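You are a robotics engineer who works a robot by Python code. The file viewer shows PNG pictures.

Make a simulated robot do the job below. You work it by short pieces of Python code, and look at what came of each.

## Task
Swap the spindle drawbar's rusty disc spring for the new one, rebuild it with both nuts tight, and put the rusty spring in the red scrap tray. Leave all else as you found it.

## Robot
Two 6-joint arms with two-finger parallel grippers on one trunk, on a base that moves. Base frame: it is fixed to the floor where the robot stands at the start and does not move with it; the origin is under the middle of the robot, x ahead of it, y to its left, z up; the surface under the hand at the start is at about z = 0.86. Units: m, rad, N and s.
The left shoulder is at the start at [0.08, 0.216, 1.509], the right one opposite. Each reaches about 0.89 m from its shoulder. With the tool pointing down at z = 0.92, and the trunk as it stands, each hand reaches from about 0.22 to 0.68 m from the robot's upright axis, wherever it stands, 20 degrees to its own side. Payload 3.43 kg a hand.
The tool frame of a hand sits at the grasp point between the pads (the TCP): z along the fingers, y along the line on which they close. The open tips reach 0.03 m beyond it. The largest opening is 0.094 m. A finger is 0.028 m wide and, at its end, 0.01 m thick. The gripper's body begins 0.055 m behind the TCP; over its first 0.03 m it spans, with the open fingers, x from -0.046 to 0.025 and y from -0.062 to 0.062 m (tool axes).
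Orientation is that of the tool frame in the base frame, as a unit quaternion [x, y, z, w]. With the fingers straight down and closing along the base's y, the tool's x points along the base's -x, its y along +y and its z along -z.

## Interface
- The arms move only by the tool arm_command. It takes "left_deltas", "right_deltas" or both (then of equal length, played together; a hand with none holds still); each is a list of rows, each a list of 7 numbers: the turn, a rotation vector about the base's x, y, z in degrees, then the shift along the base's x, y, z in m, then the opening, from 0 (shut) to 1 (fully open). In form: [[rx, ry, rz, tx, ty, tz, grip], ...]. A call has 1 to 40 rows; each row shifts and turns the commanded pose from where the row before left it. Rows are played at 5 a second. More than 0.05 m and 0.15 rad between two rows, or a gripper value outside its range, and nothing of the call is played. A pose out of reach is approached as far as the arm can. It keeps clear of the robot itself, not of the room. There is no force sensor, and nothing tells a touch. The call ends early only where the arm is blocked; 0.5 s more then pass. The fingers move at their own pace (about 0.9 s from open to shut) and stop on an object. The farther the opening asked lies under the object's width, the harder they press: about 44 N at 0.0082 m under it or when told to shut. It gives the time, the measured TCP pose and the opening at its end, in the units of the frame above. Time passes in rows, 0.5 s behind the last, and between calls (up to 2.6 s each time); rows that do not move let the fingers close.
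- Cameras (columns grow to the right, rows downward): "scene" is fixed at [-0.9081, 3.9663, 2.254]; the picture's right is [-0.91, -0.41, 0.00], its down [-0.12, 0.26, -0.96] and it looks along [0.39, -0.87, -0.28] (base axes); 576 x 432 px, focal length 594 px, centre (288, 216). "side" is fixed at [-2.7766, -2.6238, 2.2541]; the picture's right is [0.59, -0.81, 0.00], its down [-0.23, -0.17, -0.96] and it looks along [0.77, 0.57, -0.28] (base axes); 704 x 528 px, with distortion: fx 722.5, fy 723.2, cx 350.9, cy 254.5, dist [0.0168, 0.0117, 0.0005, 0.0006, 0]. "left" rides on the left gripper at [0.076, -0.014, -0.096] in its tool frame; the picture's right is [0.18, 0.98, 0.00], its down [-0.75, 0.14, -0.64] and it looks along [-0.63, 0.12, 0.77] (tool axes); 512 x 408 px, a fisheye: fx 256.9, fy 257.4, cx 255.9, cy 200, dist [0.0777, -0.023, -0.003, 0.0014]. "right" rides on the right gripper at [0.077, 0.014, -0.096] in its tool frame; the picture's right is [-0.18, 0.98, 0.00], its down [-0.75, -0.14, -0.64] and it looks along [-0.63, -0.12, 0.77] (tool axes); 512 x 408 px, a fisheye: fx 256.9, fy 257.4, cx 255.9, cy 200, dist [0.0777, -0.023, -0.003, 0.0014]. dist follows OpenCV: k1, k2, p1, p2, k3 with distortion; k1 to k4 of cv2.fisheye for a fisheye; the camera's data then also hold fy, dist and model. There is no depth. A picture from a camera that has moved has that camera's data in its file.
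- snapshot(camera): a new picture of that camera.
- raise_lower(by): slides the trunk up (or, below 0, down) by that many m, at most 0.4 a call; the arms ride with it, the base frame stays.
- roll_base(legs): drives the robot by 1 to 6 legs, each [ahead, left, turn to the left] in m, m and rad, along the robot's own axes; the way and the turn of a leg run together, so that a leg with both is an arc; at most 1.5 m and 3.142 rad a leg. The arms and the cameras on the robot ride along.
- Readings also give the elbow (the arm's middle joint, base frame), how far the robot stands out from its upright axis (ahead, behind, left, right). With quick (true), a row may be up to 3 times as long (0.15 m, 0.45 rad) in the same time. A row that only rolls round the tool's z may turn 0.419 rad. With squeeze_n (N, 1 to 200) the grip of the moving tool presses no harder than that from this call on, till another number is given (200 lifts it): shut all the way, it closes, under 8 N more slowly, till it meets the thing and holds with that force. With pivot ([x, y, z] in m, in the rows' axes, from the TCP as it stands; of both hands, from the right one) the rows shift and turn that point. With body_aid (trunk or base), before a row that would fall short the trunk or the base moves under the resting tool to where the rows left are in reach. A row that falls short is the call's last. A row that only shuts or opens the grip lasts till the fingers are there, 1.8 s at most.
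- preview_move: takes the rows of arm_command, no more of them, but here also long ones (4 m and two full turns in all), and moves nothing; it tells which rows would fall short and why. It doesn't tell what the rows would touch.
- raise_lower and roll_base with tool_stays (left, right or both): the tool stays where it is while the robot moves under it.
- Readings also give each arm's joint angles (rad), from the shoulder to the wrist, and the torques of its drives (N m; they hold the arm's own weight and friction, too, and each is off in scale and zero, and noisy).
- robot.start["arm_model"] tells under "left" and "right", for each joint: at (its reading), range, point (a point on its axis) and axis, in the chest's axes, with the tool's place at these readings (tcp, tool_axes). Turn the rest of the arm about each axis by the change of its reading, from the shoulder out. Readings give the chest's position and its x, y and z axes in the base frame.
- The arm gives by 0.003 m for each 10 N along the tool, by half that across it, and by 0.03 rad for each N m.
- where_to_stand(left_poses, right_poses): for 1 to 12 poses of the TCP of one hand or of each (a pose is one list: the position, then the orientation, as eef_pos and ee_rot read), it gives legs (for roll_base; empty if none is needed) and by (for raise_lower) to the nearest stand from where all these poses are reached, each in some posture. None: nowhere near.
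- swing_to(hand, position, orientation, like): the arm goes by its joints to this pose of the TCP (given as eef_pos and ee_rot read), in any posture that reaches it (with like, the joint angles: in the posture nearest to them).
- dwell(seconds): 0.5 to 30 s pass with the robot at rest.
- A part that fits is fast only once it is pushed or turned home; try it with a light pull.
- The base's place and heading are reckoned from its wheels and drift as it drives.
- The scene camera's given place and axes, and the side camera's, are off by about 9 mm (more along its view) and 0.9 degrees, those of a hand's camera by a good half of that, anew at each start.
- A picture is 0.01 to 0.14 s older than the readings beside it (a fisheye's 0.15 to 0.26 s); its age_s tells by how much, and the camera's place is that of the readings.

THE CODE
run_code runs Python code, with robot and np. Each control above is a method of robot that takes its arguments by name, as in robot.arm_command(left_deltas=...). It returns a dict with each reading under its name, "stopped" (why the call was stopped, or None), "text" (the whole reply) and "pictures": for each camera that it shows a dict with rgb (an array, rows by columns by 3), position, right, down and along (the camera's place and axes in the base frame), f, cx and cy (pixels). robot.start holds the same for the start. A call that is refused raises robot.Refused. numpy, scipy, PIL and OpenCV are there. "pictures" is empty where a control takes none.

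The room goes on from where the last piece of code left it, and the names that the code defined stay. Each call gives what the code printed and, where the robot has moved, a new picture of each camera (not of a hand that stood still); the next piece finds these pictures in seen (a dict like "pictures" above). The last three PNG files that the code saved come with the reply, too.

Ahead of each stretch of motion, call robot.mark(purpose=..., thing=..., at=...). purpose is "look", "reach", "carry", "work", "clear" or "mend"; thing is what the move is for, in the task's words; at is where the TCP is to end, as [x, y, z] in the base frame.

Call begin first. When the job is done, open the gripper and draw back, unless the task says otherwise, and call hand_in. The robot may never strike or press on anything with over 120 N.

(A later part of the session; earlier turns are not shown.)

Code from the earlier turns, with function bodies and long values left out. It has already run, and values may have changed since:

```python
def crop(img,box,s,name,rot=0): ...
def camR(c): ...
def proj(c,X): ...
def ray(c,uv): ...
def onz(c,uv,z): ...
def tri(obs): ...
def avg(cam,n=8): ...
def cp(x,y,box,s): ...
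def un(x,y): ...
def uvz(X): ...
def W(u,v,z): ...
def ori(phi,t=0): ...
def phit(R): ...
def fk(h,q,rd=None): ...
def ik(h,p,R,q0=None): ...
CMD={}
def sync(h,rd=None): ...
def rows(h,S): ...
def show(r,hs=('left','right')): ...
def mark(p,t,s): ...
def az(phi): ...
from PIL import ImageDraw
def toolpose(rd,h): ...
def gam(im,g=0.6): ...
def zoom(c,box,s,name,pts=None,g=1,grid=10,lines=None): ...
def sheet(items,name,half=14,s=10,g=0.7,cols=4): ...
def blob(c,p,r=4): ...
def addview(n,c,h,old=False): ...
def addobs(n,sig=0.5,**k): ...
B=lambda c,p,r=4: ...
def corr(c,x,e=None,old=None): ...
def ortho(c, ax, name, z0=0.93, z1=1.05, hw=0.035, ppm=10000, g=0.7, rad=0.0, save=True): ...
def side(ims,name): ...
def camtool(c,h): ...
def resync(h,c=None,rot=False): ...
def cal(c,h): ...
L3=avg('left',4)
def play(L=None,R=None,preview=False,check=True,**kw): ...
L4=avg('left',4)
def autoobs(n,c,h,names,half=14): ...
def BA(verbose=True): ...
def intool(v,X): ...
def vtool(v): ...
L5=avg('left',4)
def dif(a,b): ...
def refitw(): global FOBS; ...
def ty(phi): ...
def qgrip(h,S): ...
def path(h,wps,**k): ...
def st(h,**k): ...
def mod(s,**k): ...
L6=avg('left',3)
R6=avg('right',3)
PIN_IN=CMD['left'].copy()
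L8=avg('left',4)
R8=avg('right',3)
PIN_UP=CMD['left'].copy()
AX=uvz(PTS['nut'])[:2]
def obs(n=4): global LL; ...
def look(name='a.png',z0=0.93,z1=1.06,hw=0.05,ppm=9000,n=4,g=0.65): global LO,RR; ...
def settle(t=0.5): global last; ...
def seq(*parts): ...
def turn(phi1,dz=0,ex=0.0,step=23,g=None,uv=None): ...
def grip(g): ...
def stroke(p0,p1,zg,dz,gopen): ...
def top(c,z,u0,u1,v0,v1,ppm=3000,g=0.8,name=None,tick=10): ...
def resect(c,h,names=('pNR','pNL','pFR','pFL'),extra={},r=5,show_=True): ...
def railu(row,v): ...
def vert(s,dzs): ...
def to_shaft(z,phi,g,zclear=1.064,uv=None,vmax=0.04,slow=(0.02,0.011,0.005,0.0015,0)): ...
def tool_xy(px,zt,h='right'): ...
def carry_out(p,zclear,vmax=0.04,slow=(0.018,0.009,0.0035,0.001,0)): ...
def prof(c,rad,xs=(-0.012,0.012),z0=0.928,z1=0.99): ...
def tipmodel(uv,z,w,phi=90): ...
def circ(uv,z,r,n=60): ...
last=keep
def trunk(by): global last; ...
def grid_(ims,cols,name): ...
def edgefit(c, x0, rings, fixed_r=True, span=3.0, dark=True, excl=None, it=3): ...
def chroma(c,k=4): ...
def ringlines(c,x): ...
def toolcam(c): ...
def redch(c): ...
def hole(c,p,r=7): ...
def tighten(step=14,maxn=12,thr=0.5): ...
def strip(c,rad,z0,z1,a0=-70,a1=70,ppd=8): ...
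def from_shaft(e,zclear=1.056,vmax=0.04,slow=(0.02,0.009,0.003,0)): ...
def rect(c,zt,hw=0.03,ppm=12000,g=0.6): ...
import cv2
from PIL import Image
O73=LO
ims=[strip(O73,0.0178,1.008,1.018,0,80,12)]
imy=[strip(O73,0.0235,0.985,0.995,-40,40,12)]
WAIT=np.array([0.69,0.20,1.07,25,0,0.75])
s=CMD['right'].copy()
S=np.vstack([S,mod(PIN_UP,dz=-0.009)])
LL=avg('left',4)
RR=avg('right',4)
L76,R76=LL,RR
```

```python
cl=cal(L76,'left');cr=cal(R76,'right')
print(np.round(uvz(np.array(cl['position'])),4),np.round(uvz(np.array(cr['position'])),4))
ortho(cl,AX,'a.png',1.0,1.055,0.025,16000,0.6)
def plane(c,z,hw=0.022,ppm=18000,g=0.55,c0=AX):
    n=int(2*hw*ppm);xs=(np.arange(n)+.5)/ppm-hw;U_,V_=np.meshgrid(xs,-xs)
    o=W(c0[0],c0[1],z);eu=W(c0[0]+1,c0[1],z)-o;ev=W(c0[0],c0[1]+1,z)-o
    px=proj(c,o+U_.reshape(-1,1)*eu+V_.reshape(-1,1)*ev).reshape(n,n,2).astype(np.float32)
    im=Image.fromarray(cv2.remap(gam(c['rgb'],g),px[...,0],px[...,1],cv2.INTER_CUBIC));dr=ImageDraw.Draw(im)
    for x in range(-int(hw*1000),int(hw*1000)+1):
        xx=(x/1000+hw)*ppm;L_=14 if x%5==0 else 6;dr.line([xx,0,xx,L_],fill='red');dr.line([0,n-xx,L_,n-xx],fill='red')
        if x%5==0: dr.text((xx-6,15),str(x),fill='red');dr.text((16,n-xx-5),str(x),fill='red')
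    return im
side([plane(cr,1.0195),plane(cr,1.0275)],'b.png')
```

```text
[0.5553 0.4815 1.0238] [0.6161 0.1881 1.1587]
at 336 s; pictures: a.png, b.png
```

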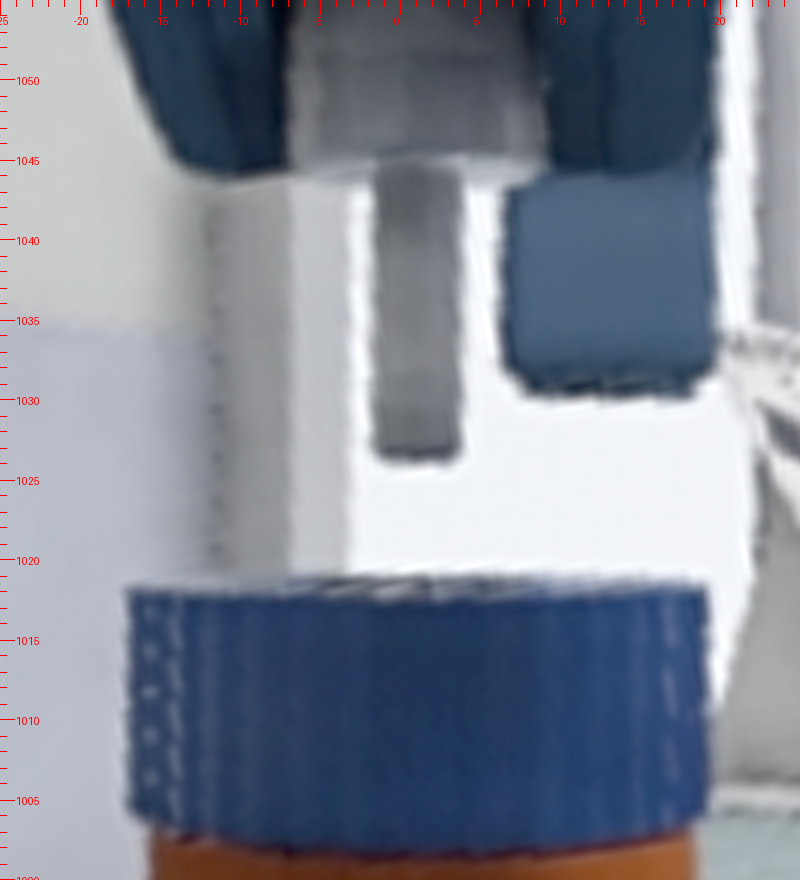

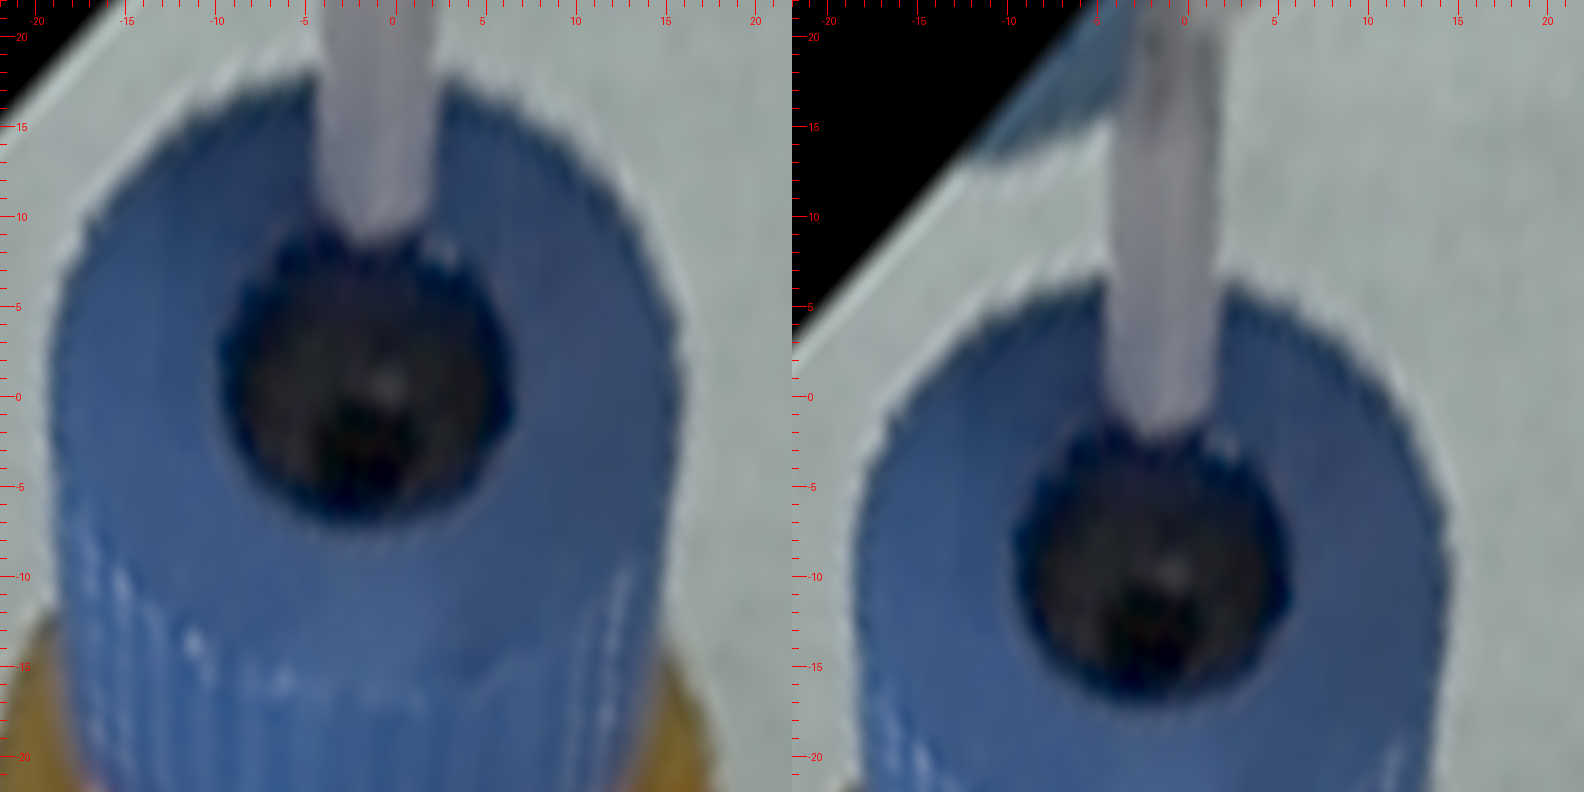

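```python
e=st('left',duv=[-0.0001,0.0002],dz=-0.0145)
mark('carry','pin',mod(e,z=PIN_IN[2]))
play(L=vert(e,(0.0105,0.007,0.0048,0.003,0.0014,0)))
settle();show(last,['left'])
L77=avg('left',4);R77=avg('right',4)
ortho(cal(L77,'left'),AX,'a.png',1.0,1.055,0.025,16000,0.6)
zoom(R77,(440,80,512,190),8,'c.png',g=0.6)
```

```text
left uvz [0.6169 0.3795 1.0558] err mm [1.1 1.6 2.4] phi,t,roll [-64.9  70.3   0.3] w 0.0142 
   q [0.431, -0.127, 0.0, 1.758, 1.223, -1.574, -1.513] tq [-0.27, 6.16, 0.37, 4.97, 0.56, 0.15, -0.08]
t 337.8 stopped None chest [0.2219, 0.1563, 1.5077]
right uvz [0.6871 0.2002 1.0689] err mm [-2.9  0.2 -1.1] phi,t,roll [25.   0.1 -0. ] w 0.052 
   q [-0.443, 0.403, 0.0, 1.555, 0.0, -1.955, 0.0] tq [-0.33, 14.99, -1.49, 7.56, -0.03, 0.02, -0.21]
t 338.3 stopped None chest [0.2218, 0.1564, 1.5076]
left uvz [0.6169 0.3795 1.0558] err mm [1.1 1.6 2.4] phi,t,roll [-64.9  70.3   0.3] w 0.0142 
   q [0.431, -0.127, 0.0, 1.758, 1.225, -1.574, -1.515] tq [-0.6, 6.07, 0.22, 4.95, 0.42, 0.06, -0.05]
t 338.3 stopped None chest [0.2218, 0.1564, 1.5076]
at 338 s; pictures: scene, left, side, a.png, c.png
```

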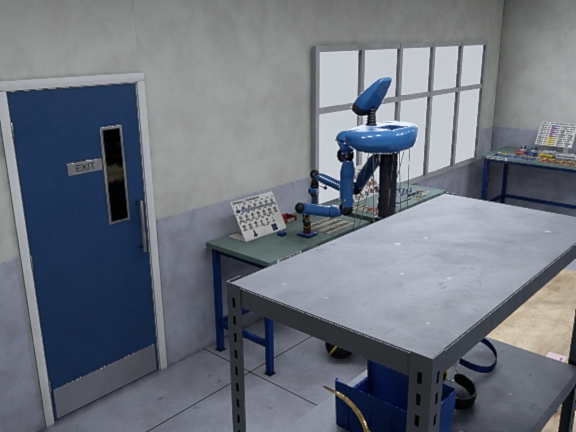

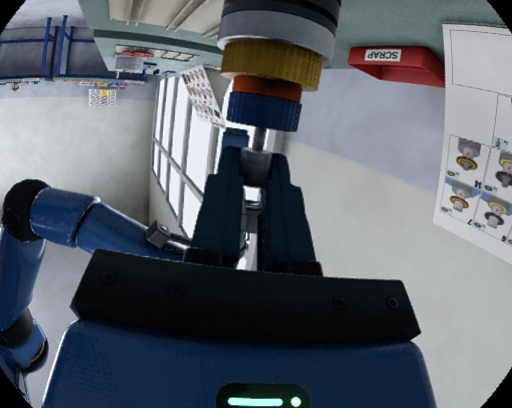

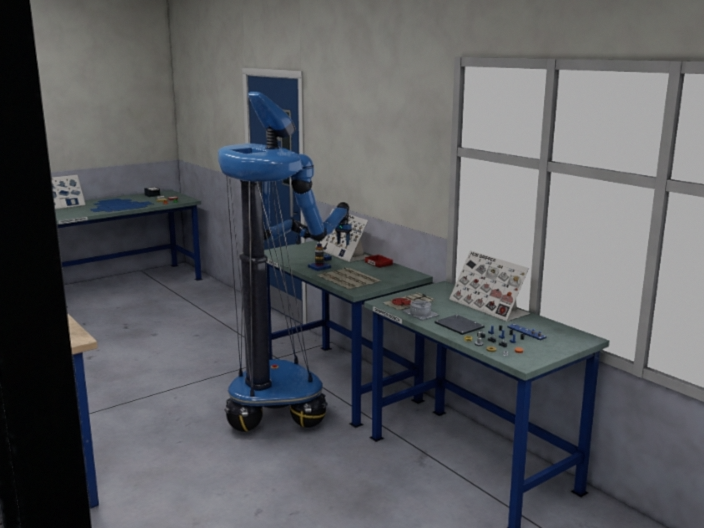

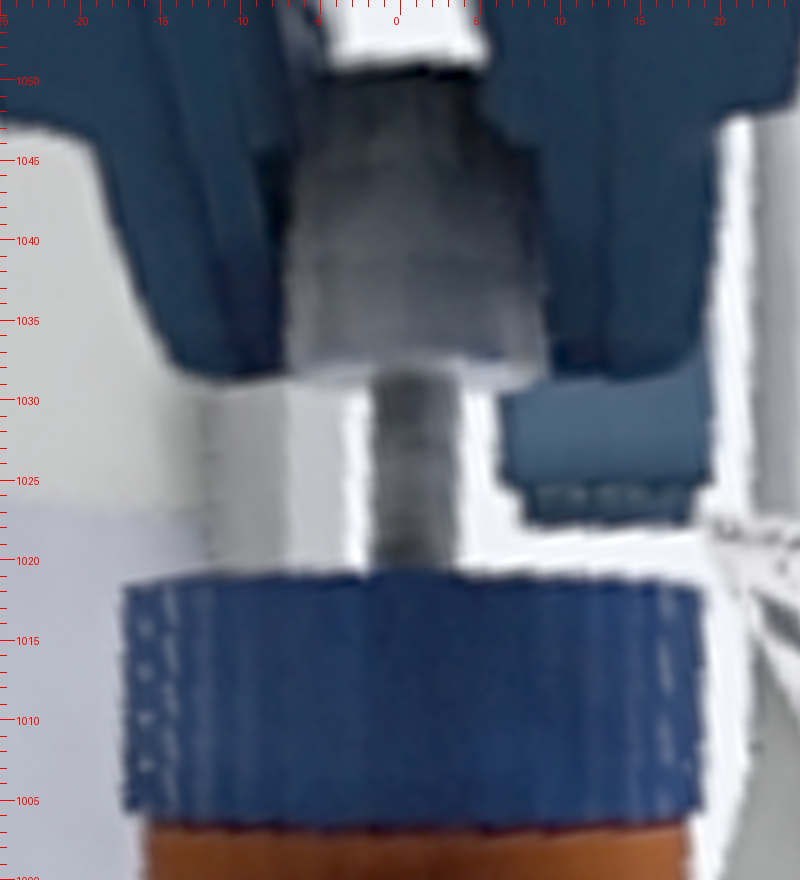

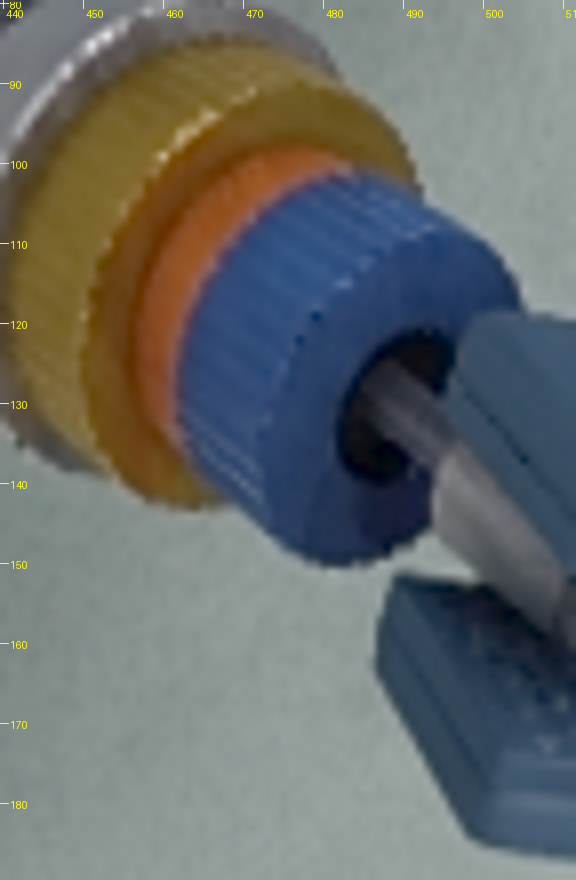

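```python
e=st('left',dz=-0.0045)
mark('work','pin',mod(e,z=PIN_IN[2]))
play(L=vert(e,(0.003,0.0015,0)))
settle();show(last,['left'])
L78=avg('left',4)
side([ortho(cal(L78,'left'),AX,None,1.0,1.055,0.025,14000,0.6),ortho(cal(L6,'left'),AX,None,1.0,1.055,0.025,14000,0.6)],'a.png')
```

```text
left uvz [0.6167 0.379  1.0514] err mm [1.  1.  2.5] phi,t,roll [-64.7  70.1   0.2] w 0.0142 
   q [0.431, -0.127, 0.0, 1.74, 1.225, -1.567, -1.527] tq [-0.86, 6.25, 0.43, 4.53, 0.41, 0.01, -0.07]
t 339.3 stopped None chest [0.2219, 0.1565, 1.5077]
right uvz [0.6872 0.2003 1.0689] err mm [-2.8  0.3 -1.1] phi,t,roll [25.   0.1 -0. ] w 0.052 
   q [-0.443, 0.403, 0.0, 1.555, 0.0, -1.957, 0.0] tq [-0.34, 15.24, -1.5, 7.55, -0.01, 0.01, -0.19]
t 339.8 stopped None chest [0.2219, 0.1564, 1.5076]
left uvz [0.6167 0.379  1.0514] err mm [1.  1.  2.5] phi,t,roll [-64.7  70.1   0.2] w 0.0142 
   q [0.431, -0.127, 0.0, 1.74, 1.225, -1.567, -1.527] tq [-0.89, 6.05, 0.28, 4.91, 0.33, 0.02, 0.0]
t 339.8 stopped None chest [0.2219, 0.1564, 1.5076]
at 340 s; pictures: scene, left, side, a.png
```

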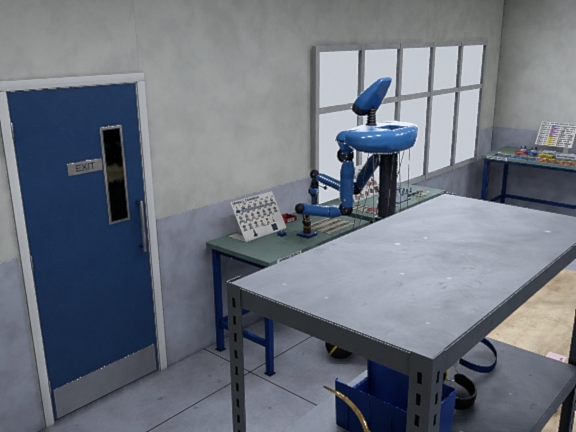

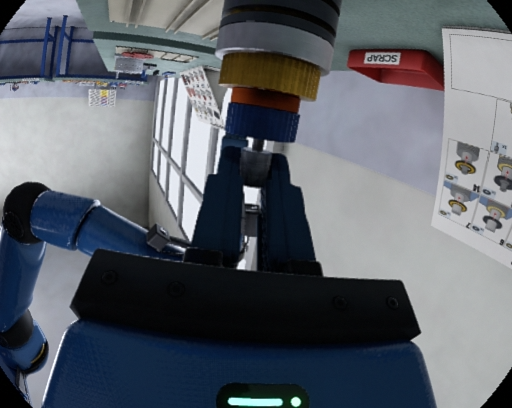

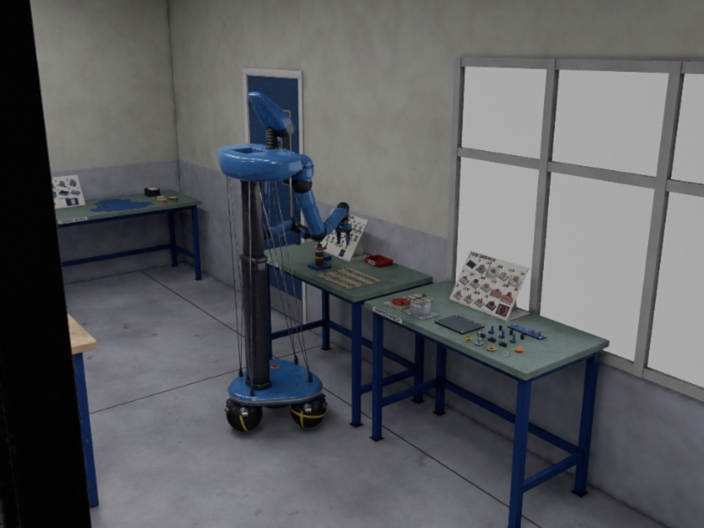

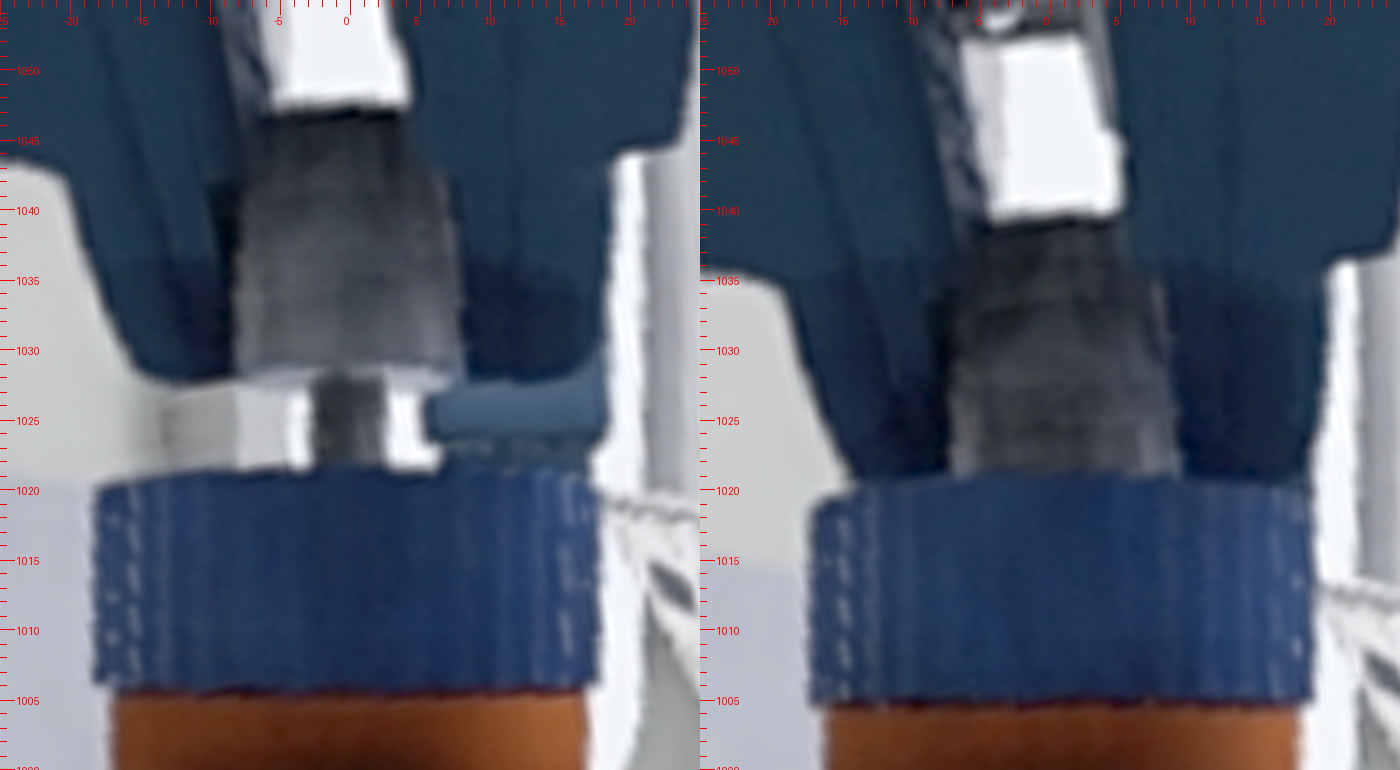

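```python
e=st('left',z=1.0408)
mark('work','pin',e)
play(L=vert(e,(0.0058,0.0036,0.002,0.0008,0)))
settle();show(last,['left'])
L79=avg('left',4)
side([ortho(cal(L79,'left'),AX,None,1.0,1.055,0.025,14000,0.5),ortho(cal(L6,'left'),AX,None,1.0,1.055,0.025,14000,0.5)],'a.png')
side([zoom(L79,(210,90,310,200),7,'b.png',g=0.5) or Image.open('b.png'),zoom(L6,(210,90,310,200),7,'c.png',g=0.5) or Image.open('c.png')],'b.png')
```

```text
left uvz [0.6167 0.3795 1.0445] err mm [0.9 1.5 3.7] phi,t,roll [-64.6  70.4   0.3] w 0.0142 
   q [0.431, -0.126, 0.0, 1.717, 1.229, -1.56, -1.552] tq [-0.88, 4.94, 0.37, 3.21, -0.48, 0.03, -0.06]
t 340.9 stopped None chest [0.2222, 0.1578, 1.5079]
right uvz [0.6863 0.2012 1.0706] err mm [-3.7  1.2  0.6] phi,t,roll [25.   0.1 -0. ] w 0.052 
   q [-0.443, 0.403, 0.0, 1.555, 0.0, -1.957, 0.0] tq [-0.38, 15.13, -1.6, 7.45, -0.02, 0.03, -0.21]
t 341.4 stopped None chest [0.2223, 0.1578, 1.5079]
left uvz [0.6167 0.3795 1.0444] err mm [0.9 1.5 3.6] phi,t,roll [-64.8  70.4   0.3] w 0.0142 
   q [0.431, -0.126, 0.0, 1.717, 1.227, -1.56, -1.55] tq [-0.64, 4.97, 0.06, 3.7, -0.52, 0.09, -0.05]
t 341.4 stopped None chest [0.2223, 0.1578, 1.5079]
at 341 s; pictures: scene, left, side, a.png, c.png, b.png
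```

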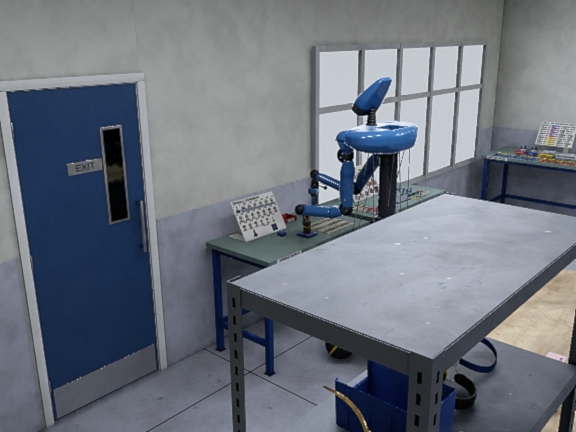

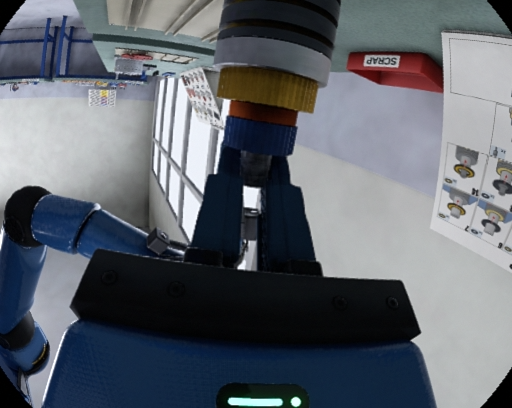

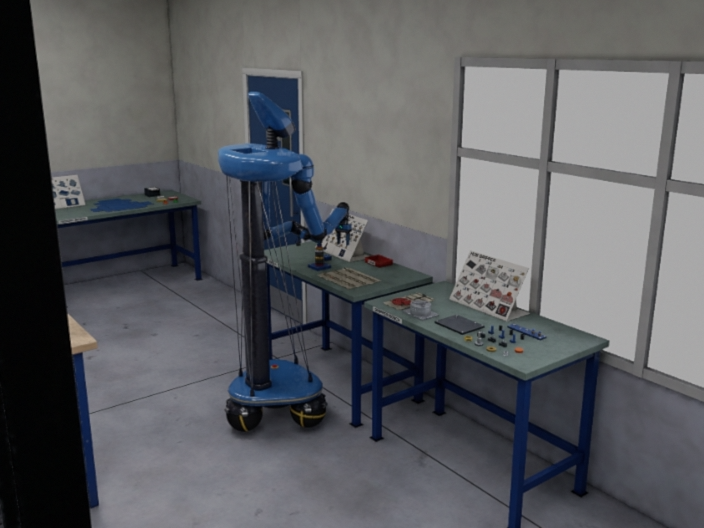

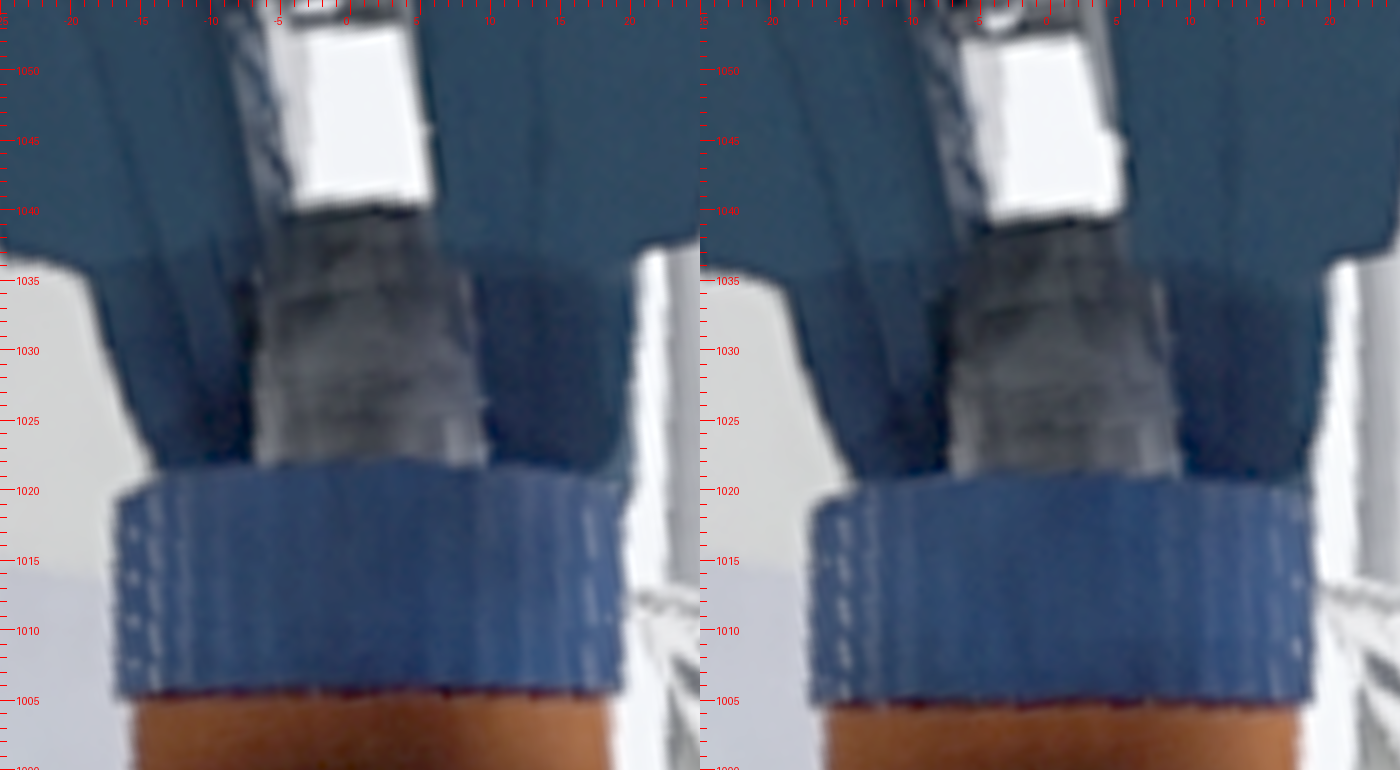

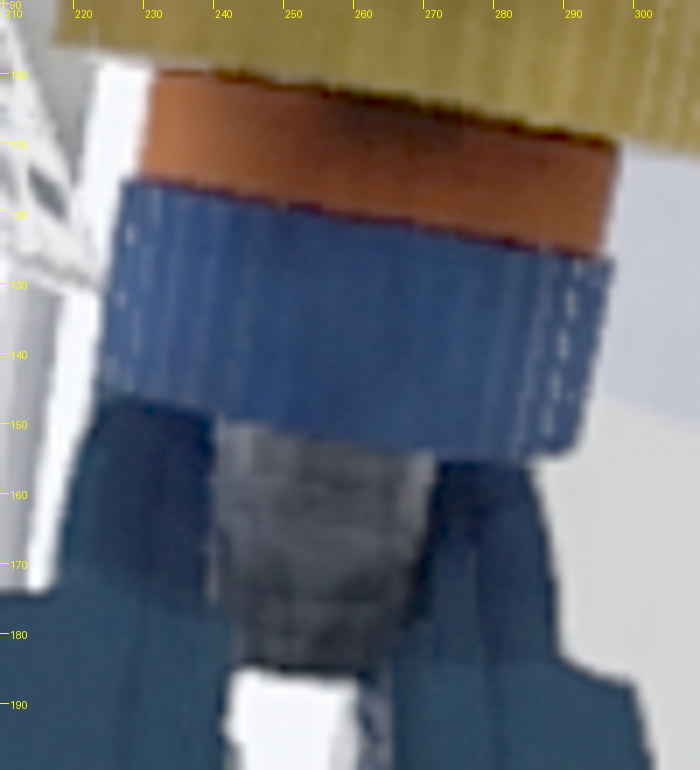

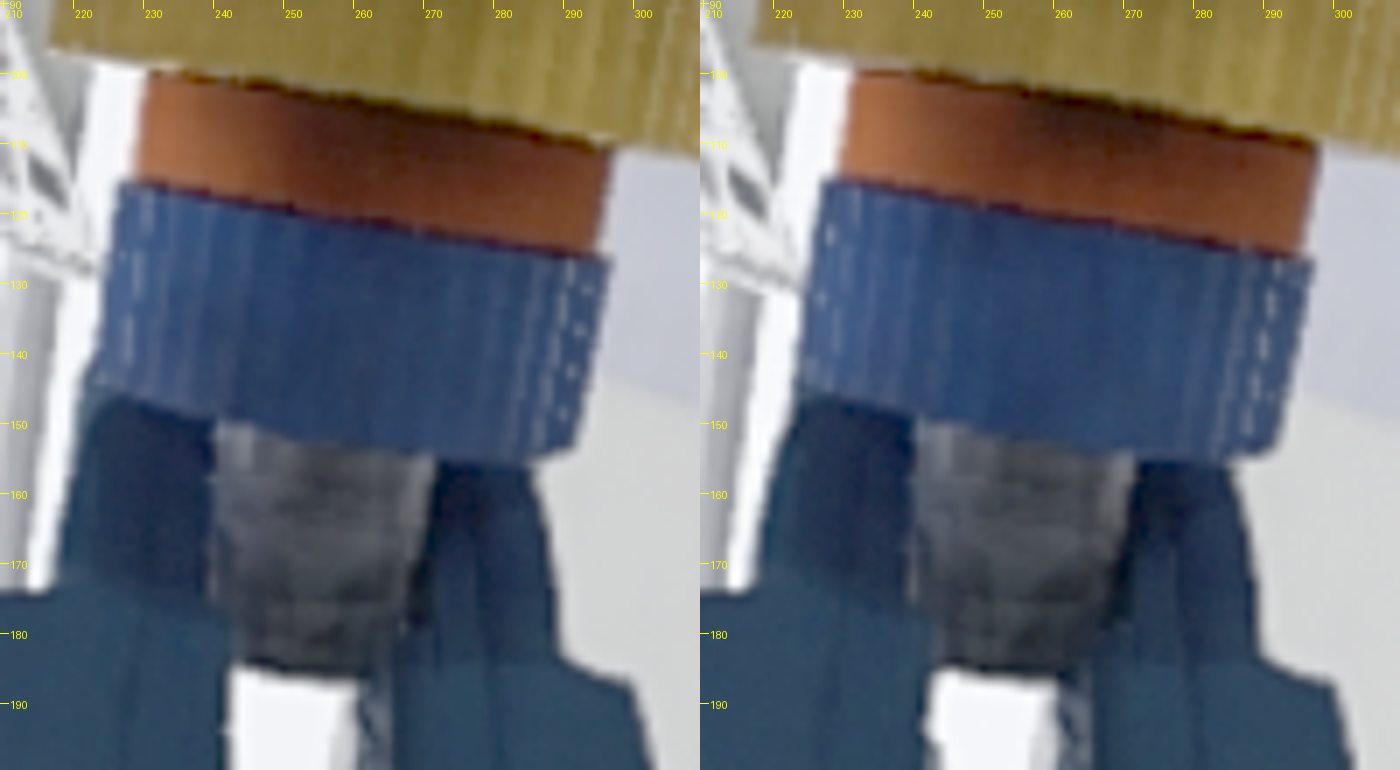

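```python
s=st('left',dz=0.0018)
e=mod(s,duv=-0.105*az(-65),dz=0.02,g=0.5)
mark('clear','pin',e)
S=np.vstack([s,mod(s,g=0.5),mod(s,duv=-0.012*az(-65),dz=0.005,g=0.5),mod(s,duv=-0.04*az(-65),dz=0.012,g=0.5),mod(s,duv=-0.075*az(-65),dz=0.017,g=0.5),mod(s,duv=-0.097*az(-65),dz=0.0195,g=0.5),e])
print(np.round(S,4))
play(L=S)
settle();show(last,['left'])
L80=avg('left',4);R80=avg('right',4)
ortho(cal(L80,'left'),AX,'a.png',0.90,1.055,0.045,6500,0.6)
side([Image.fromarray(c['rgb']) for c in (L5,R80)],'b.png')
```

```text
[[  0.6157   0.378    1.0426 -65.      70.       0.    ]
 [  0.6157   0.378    1.0426 -65.      70.       0.5   ]
 [  0.6107   0.3889   1.0476 -65.      70.       0.5   ]
 [  0.5988   0.4142   1.0546 -65.      70.       0.5   ]
 [  0.5841   0.446    1.0596 -65.      70.       0.5   ]
 [  0.5748   0.4659   1.0621 -65.      70.       0.5   ]
 [  0.5714   0.4731   1.0626 -65.      70.       0.5   ]]
left uvz [0.5715 0.4752 1.064 ] err mm [0.2 2.1 1.4] phi,t,roll [-64.9  69.9   0.2] w 0.0472 
   q [0.759, -0.089, 0.0, 1.744, 1.229, -1.89, -1.6] tq [-1.09, 7.38, 0.42, 5.22, 0.99, -0.1, -0.09]
t 343.9 stopped None chest [0.2226, 0.1568, 1.5085]
right uvz [0.6885 0.2006 1.0699] err mm [-1.5  0.6 -0.1] phi,t,roll [25.  0.  0.] w 0.052 
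   q [-0.443, 0.403, 0.0, 1.555, 0.0, -1.957, 0.0] tq [-0.35, 15.16, -1.52, 7.48, -0.03, 0.02, -0.2]
t 344.4 stopped None chest [0.2226, 0.1569, 1.5085]
left uvz [0.5716 0.475  1.0639] err mm [0.2 1.9 1.3] phi,t,roll [-64.8  69.8   0.1] w 0.0472 
   q [0.759, -0.089, 0.0, 1.744, 1.229, -1.89, -1.6] tq [-0.79, 7.09, 0.45, 5.56, 1.09, -0.05, -0.04]
t 344.4 stopped None chest [0.2226, 0.1569, 1.5085]
at 344 s; pictures: scene, left, side, a.png, b.png
```

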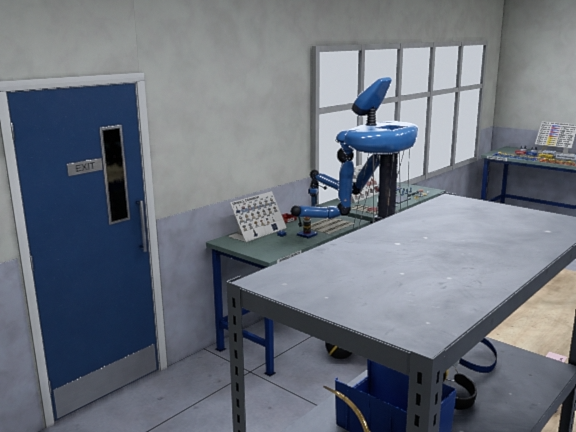

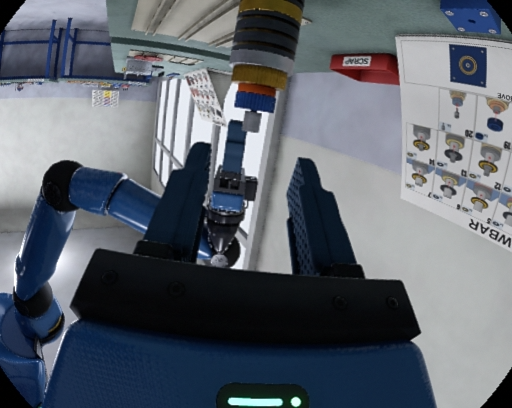

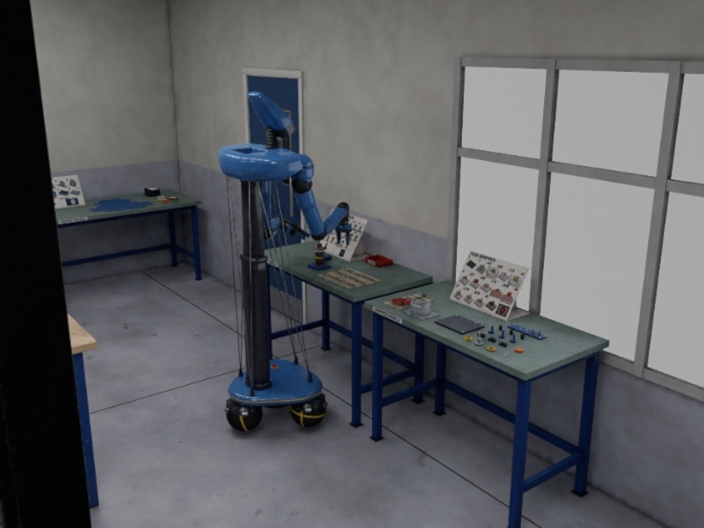

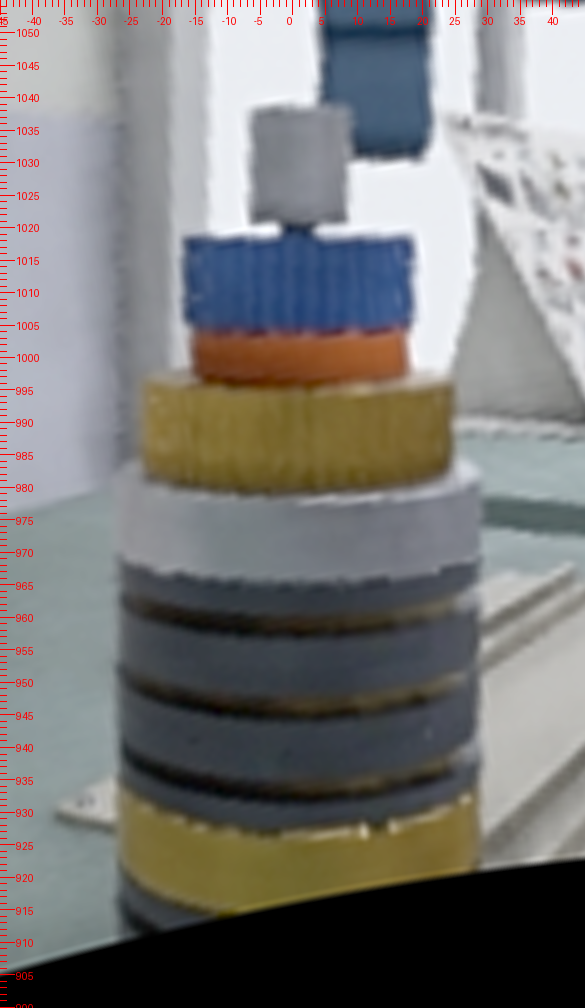

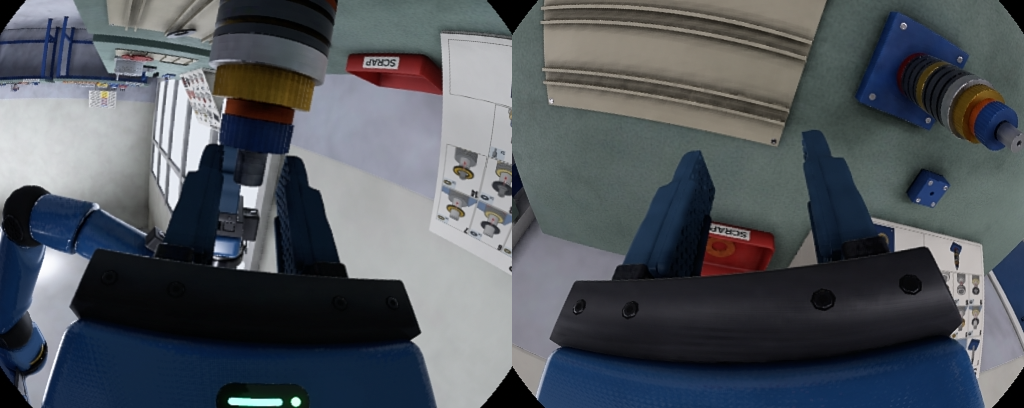

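```python
for n in ('L2','L3','L4'): print(n,np.round(uvz(np.array(globals()[n]['position'])),3))
print(np.round(uvz(np.array(L80['position'])),3))
side([ortho(cal(c,'left'),AX,None,0.91,1.05,0.036,6500,0.6) for c in (L3,L4,L80)],'a.png')
zoom(R80,(170,205,290,290),7,'b.png')
```

```text
L2 [0.528 0.544 1.017]
L3 [0.535 0.528 1.014]
L4 [0.556 0.479 1.007]
[0.51  0.573 1.025]
at 344 s; pictures: a.png, b.png
```

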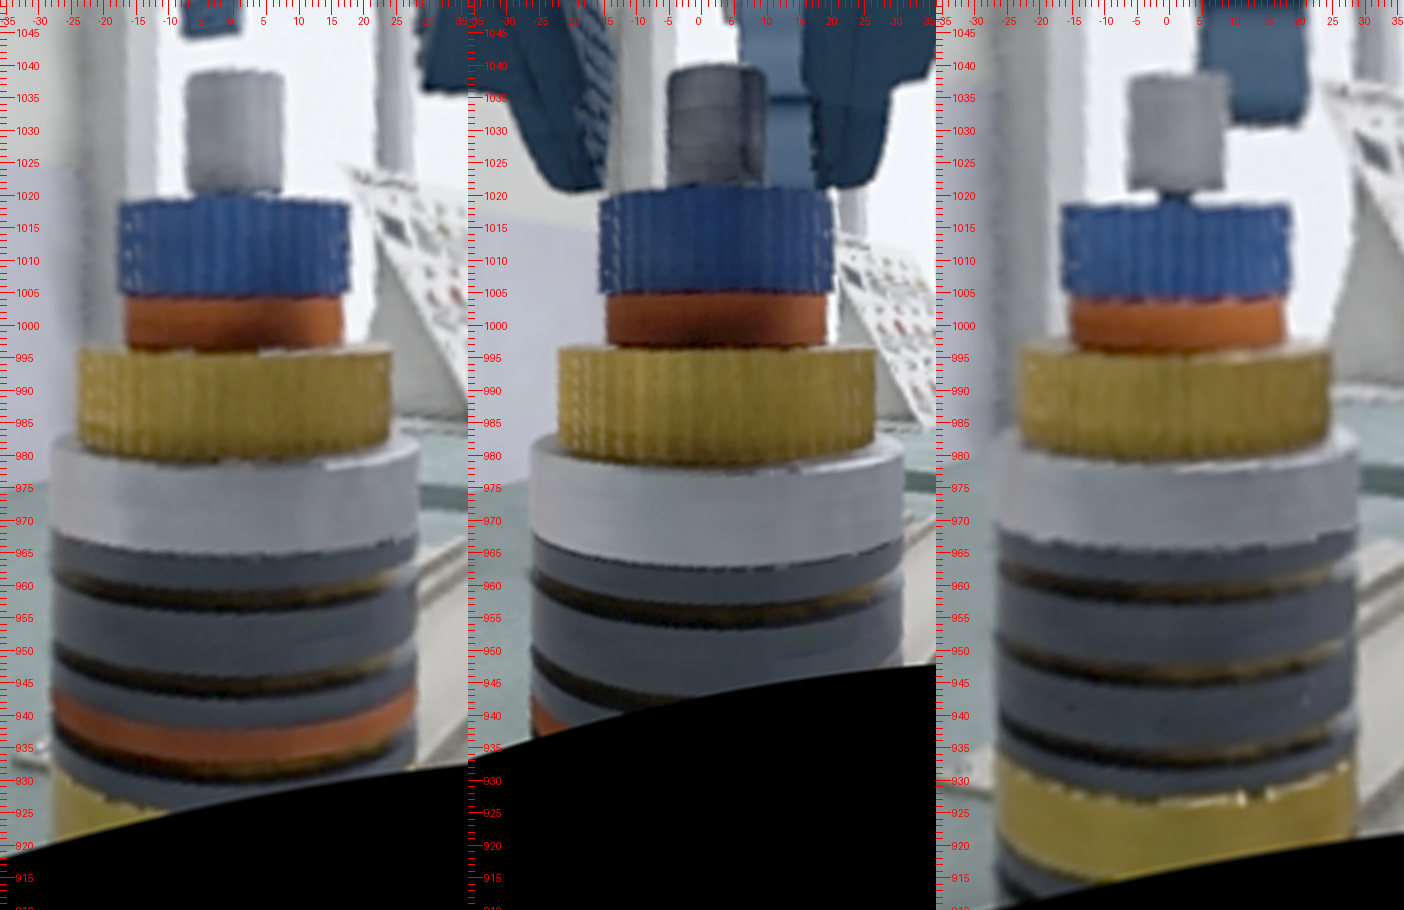

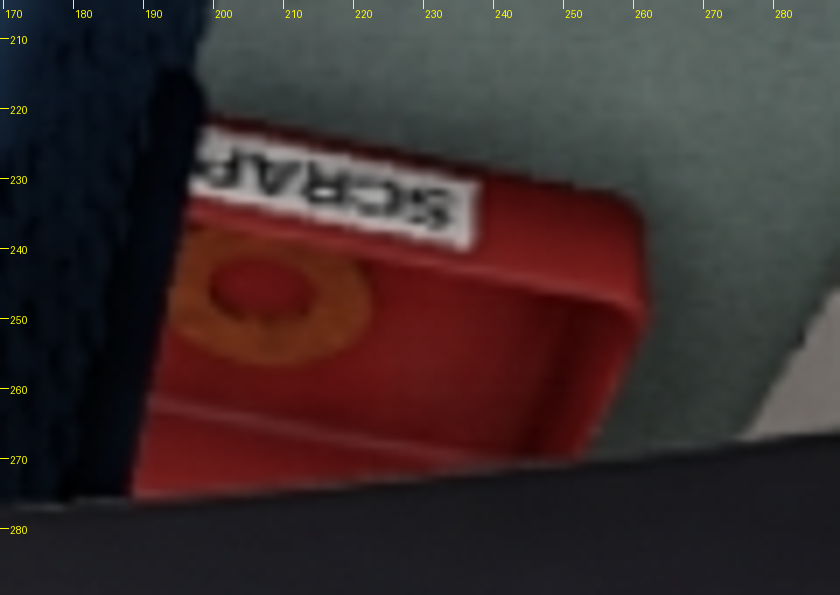

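Request:
hand_in()

```text
Handed in.
```

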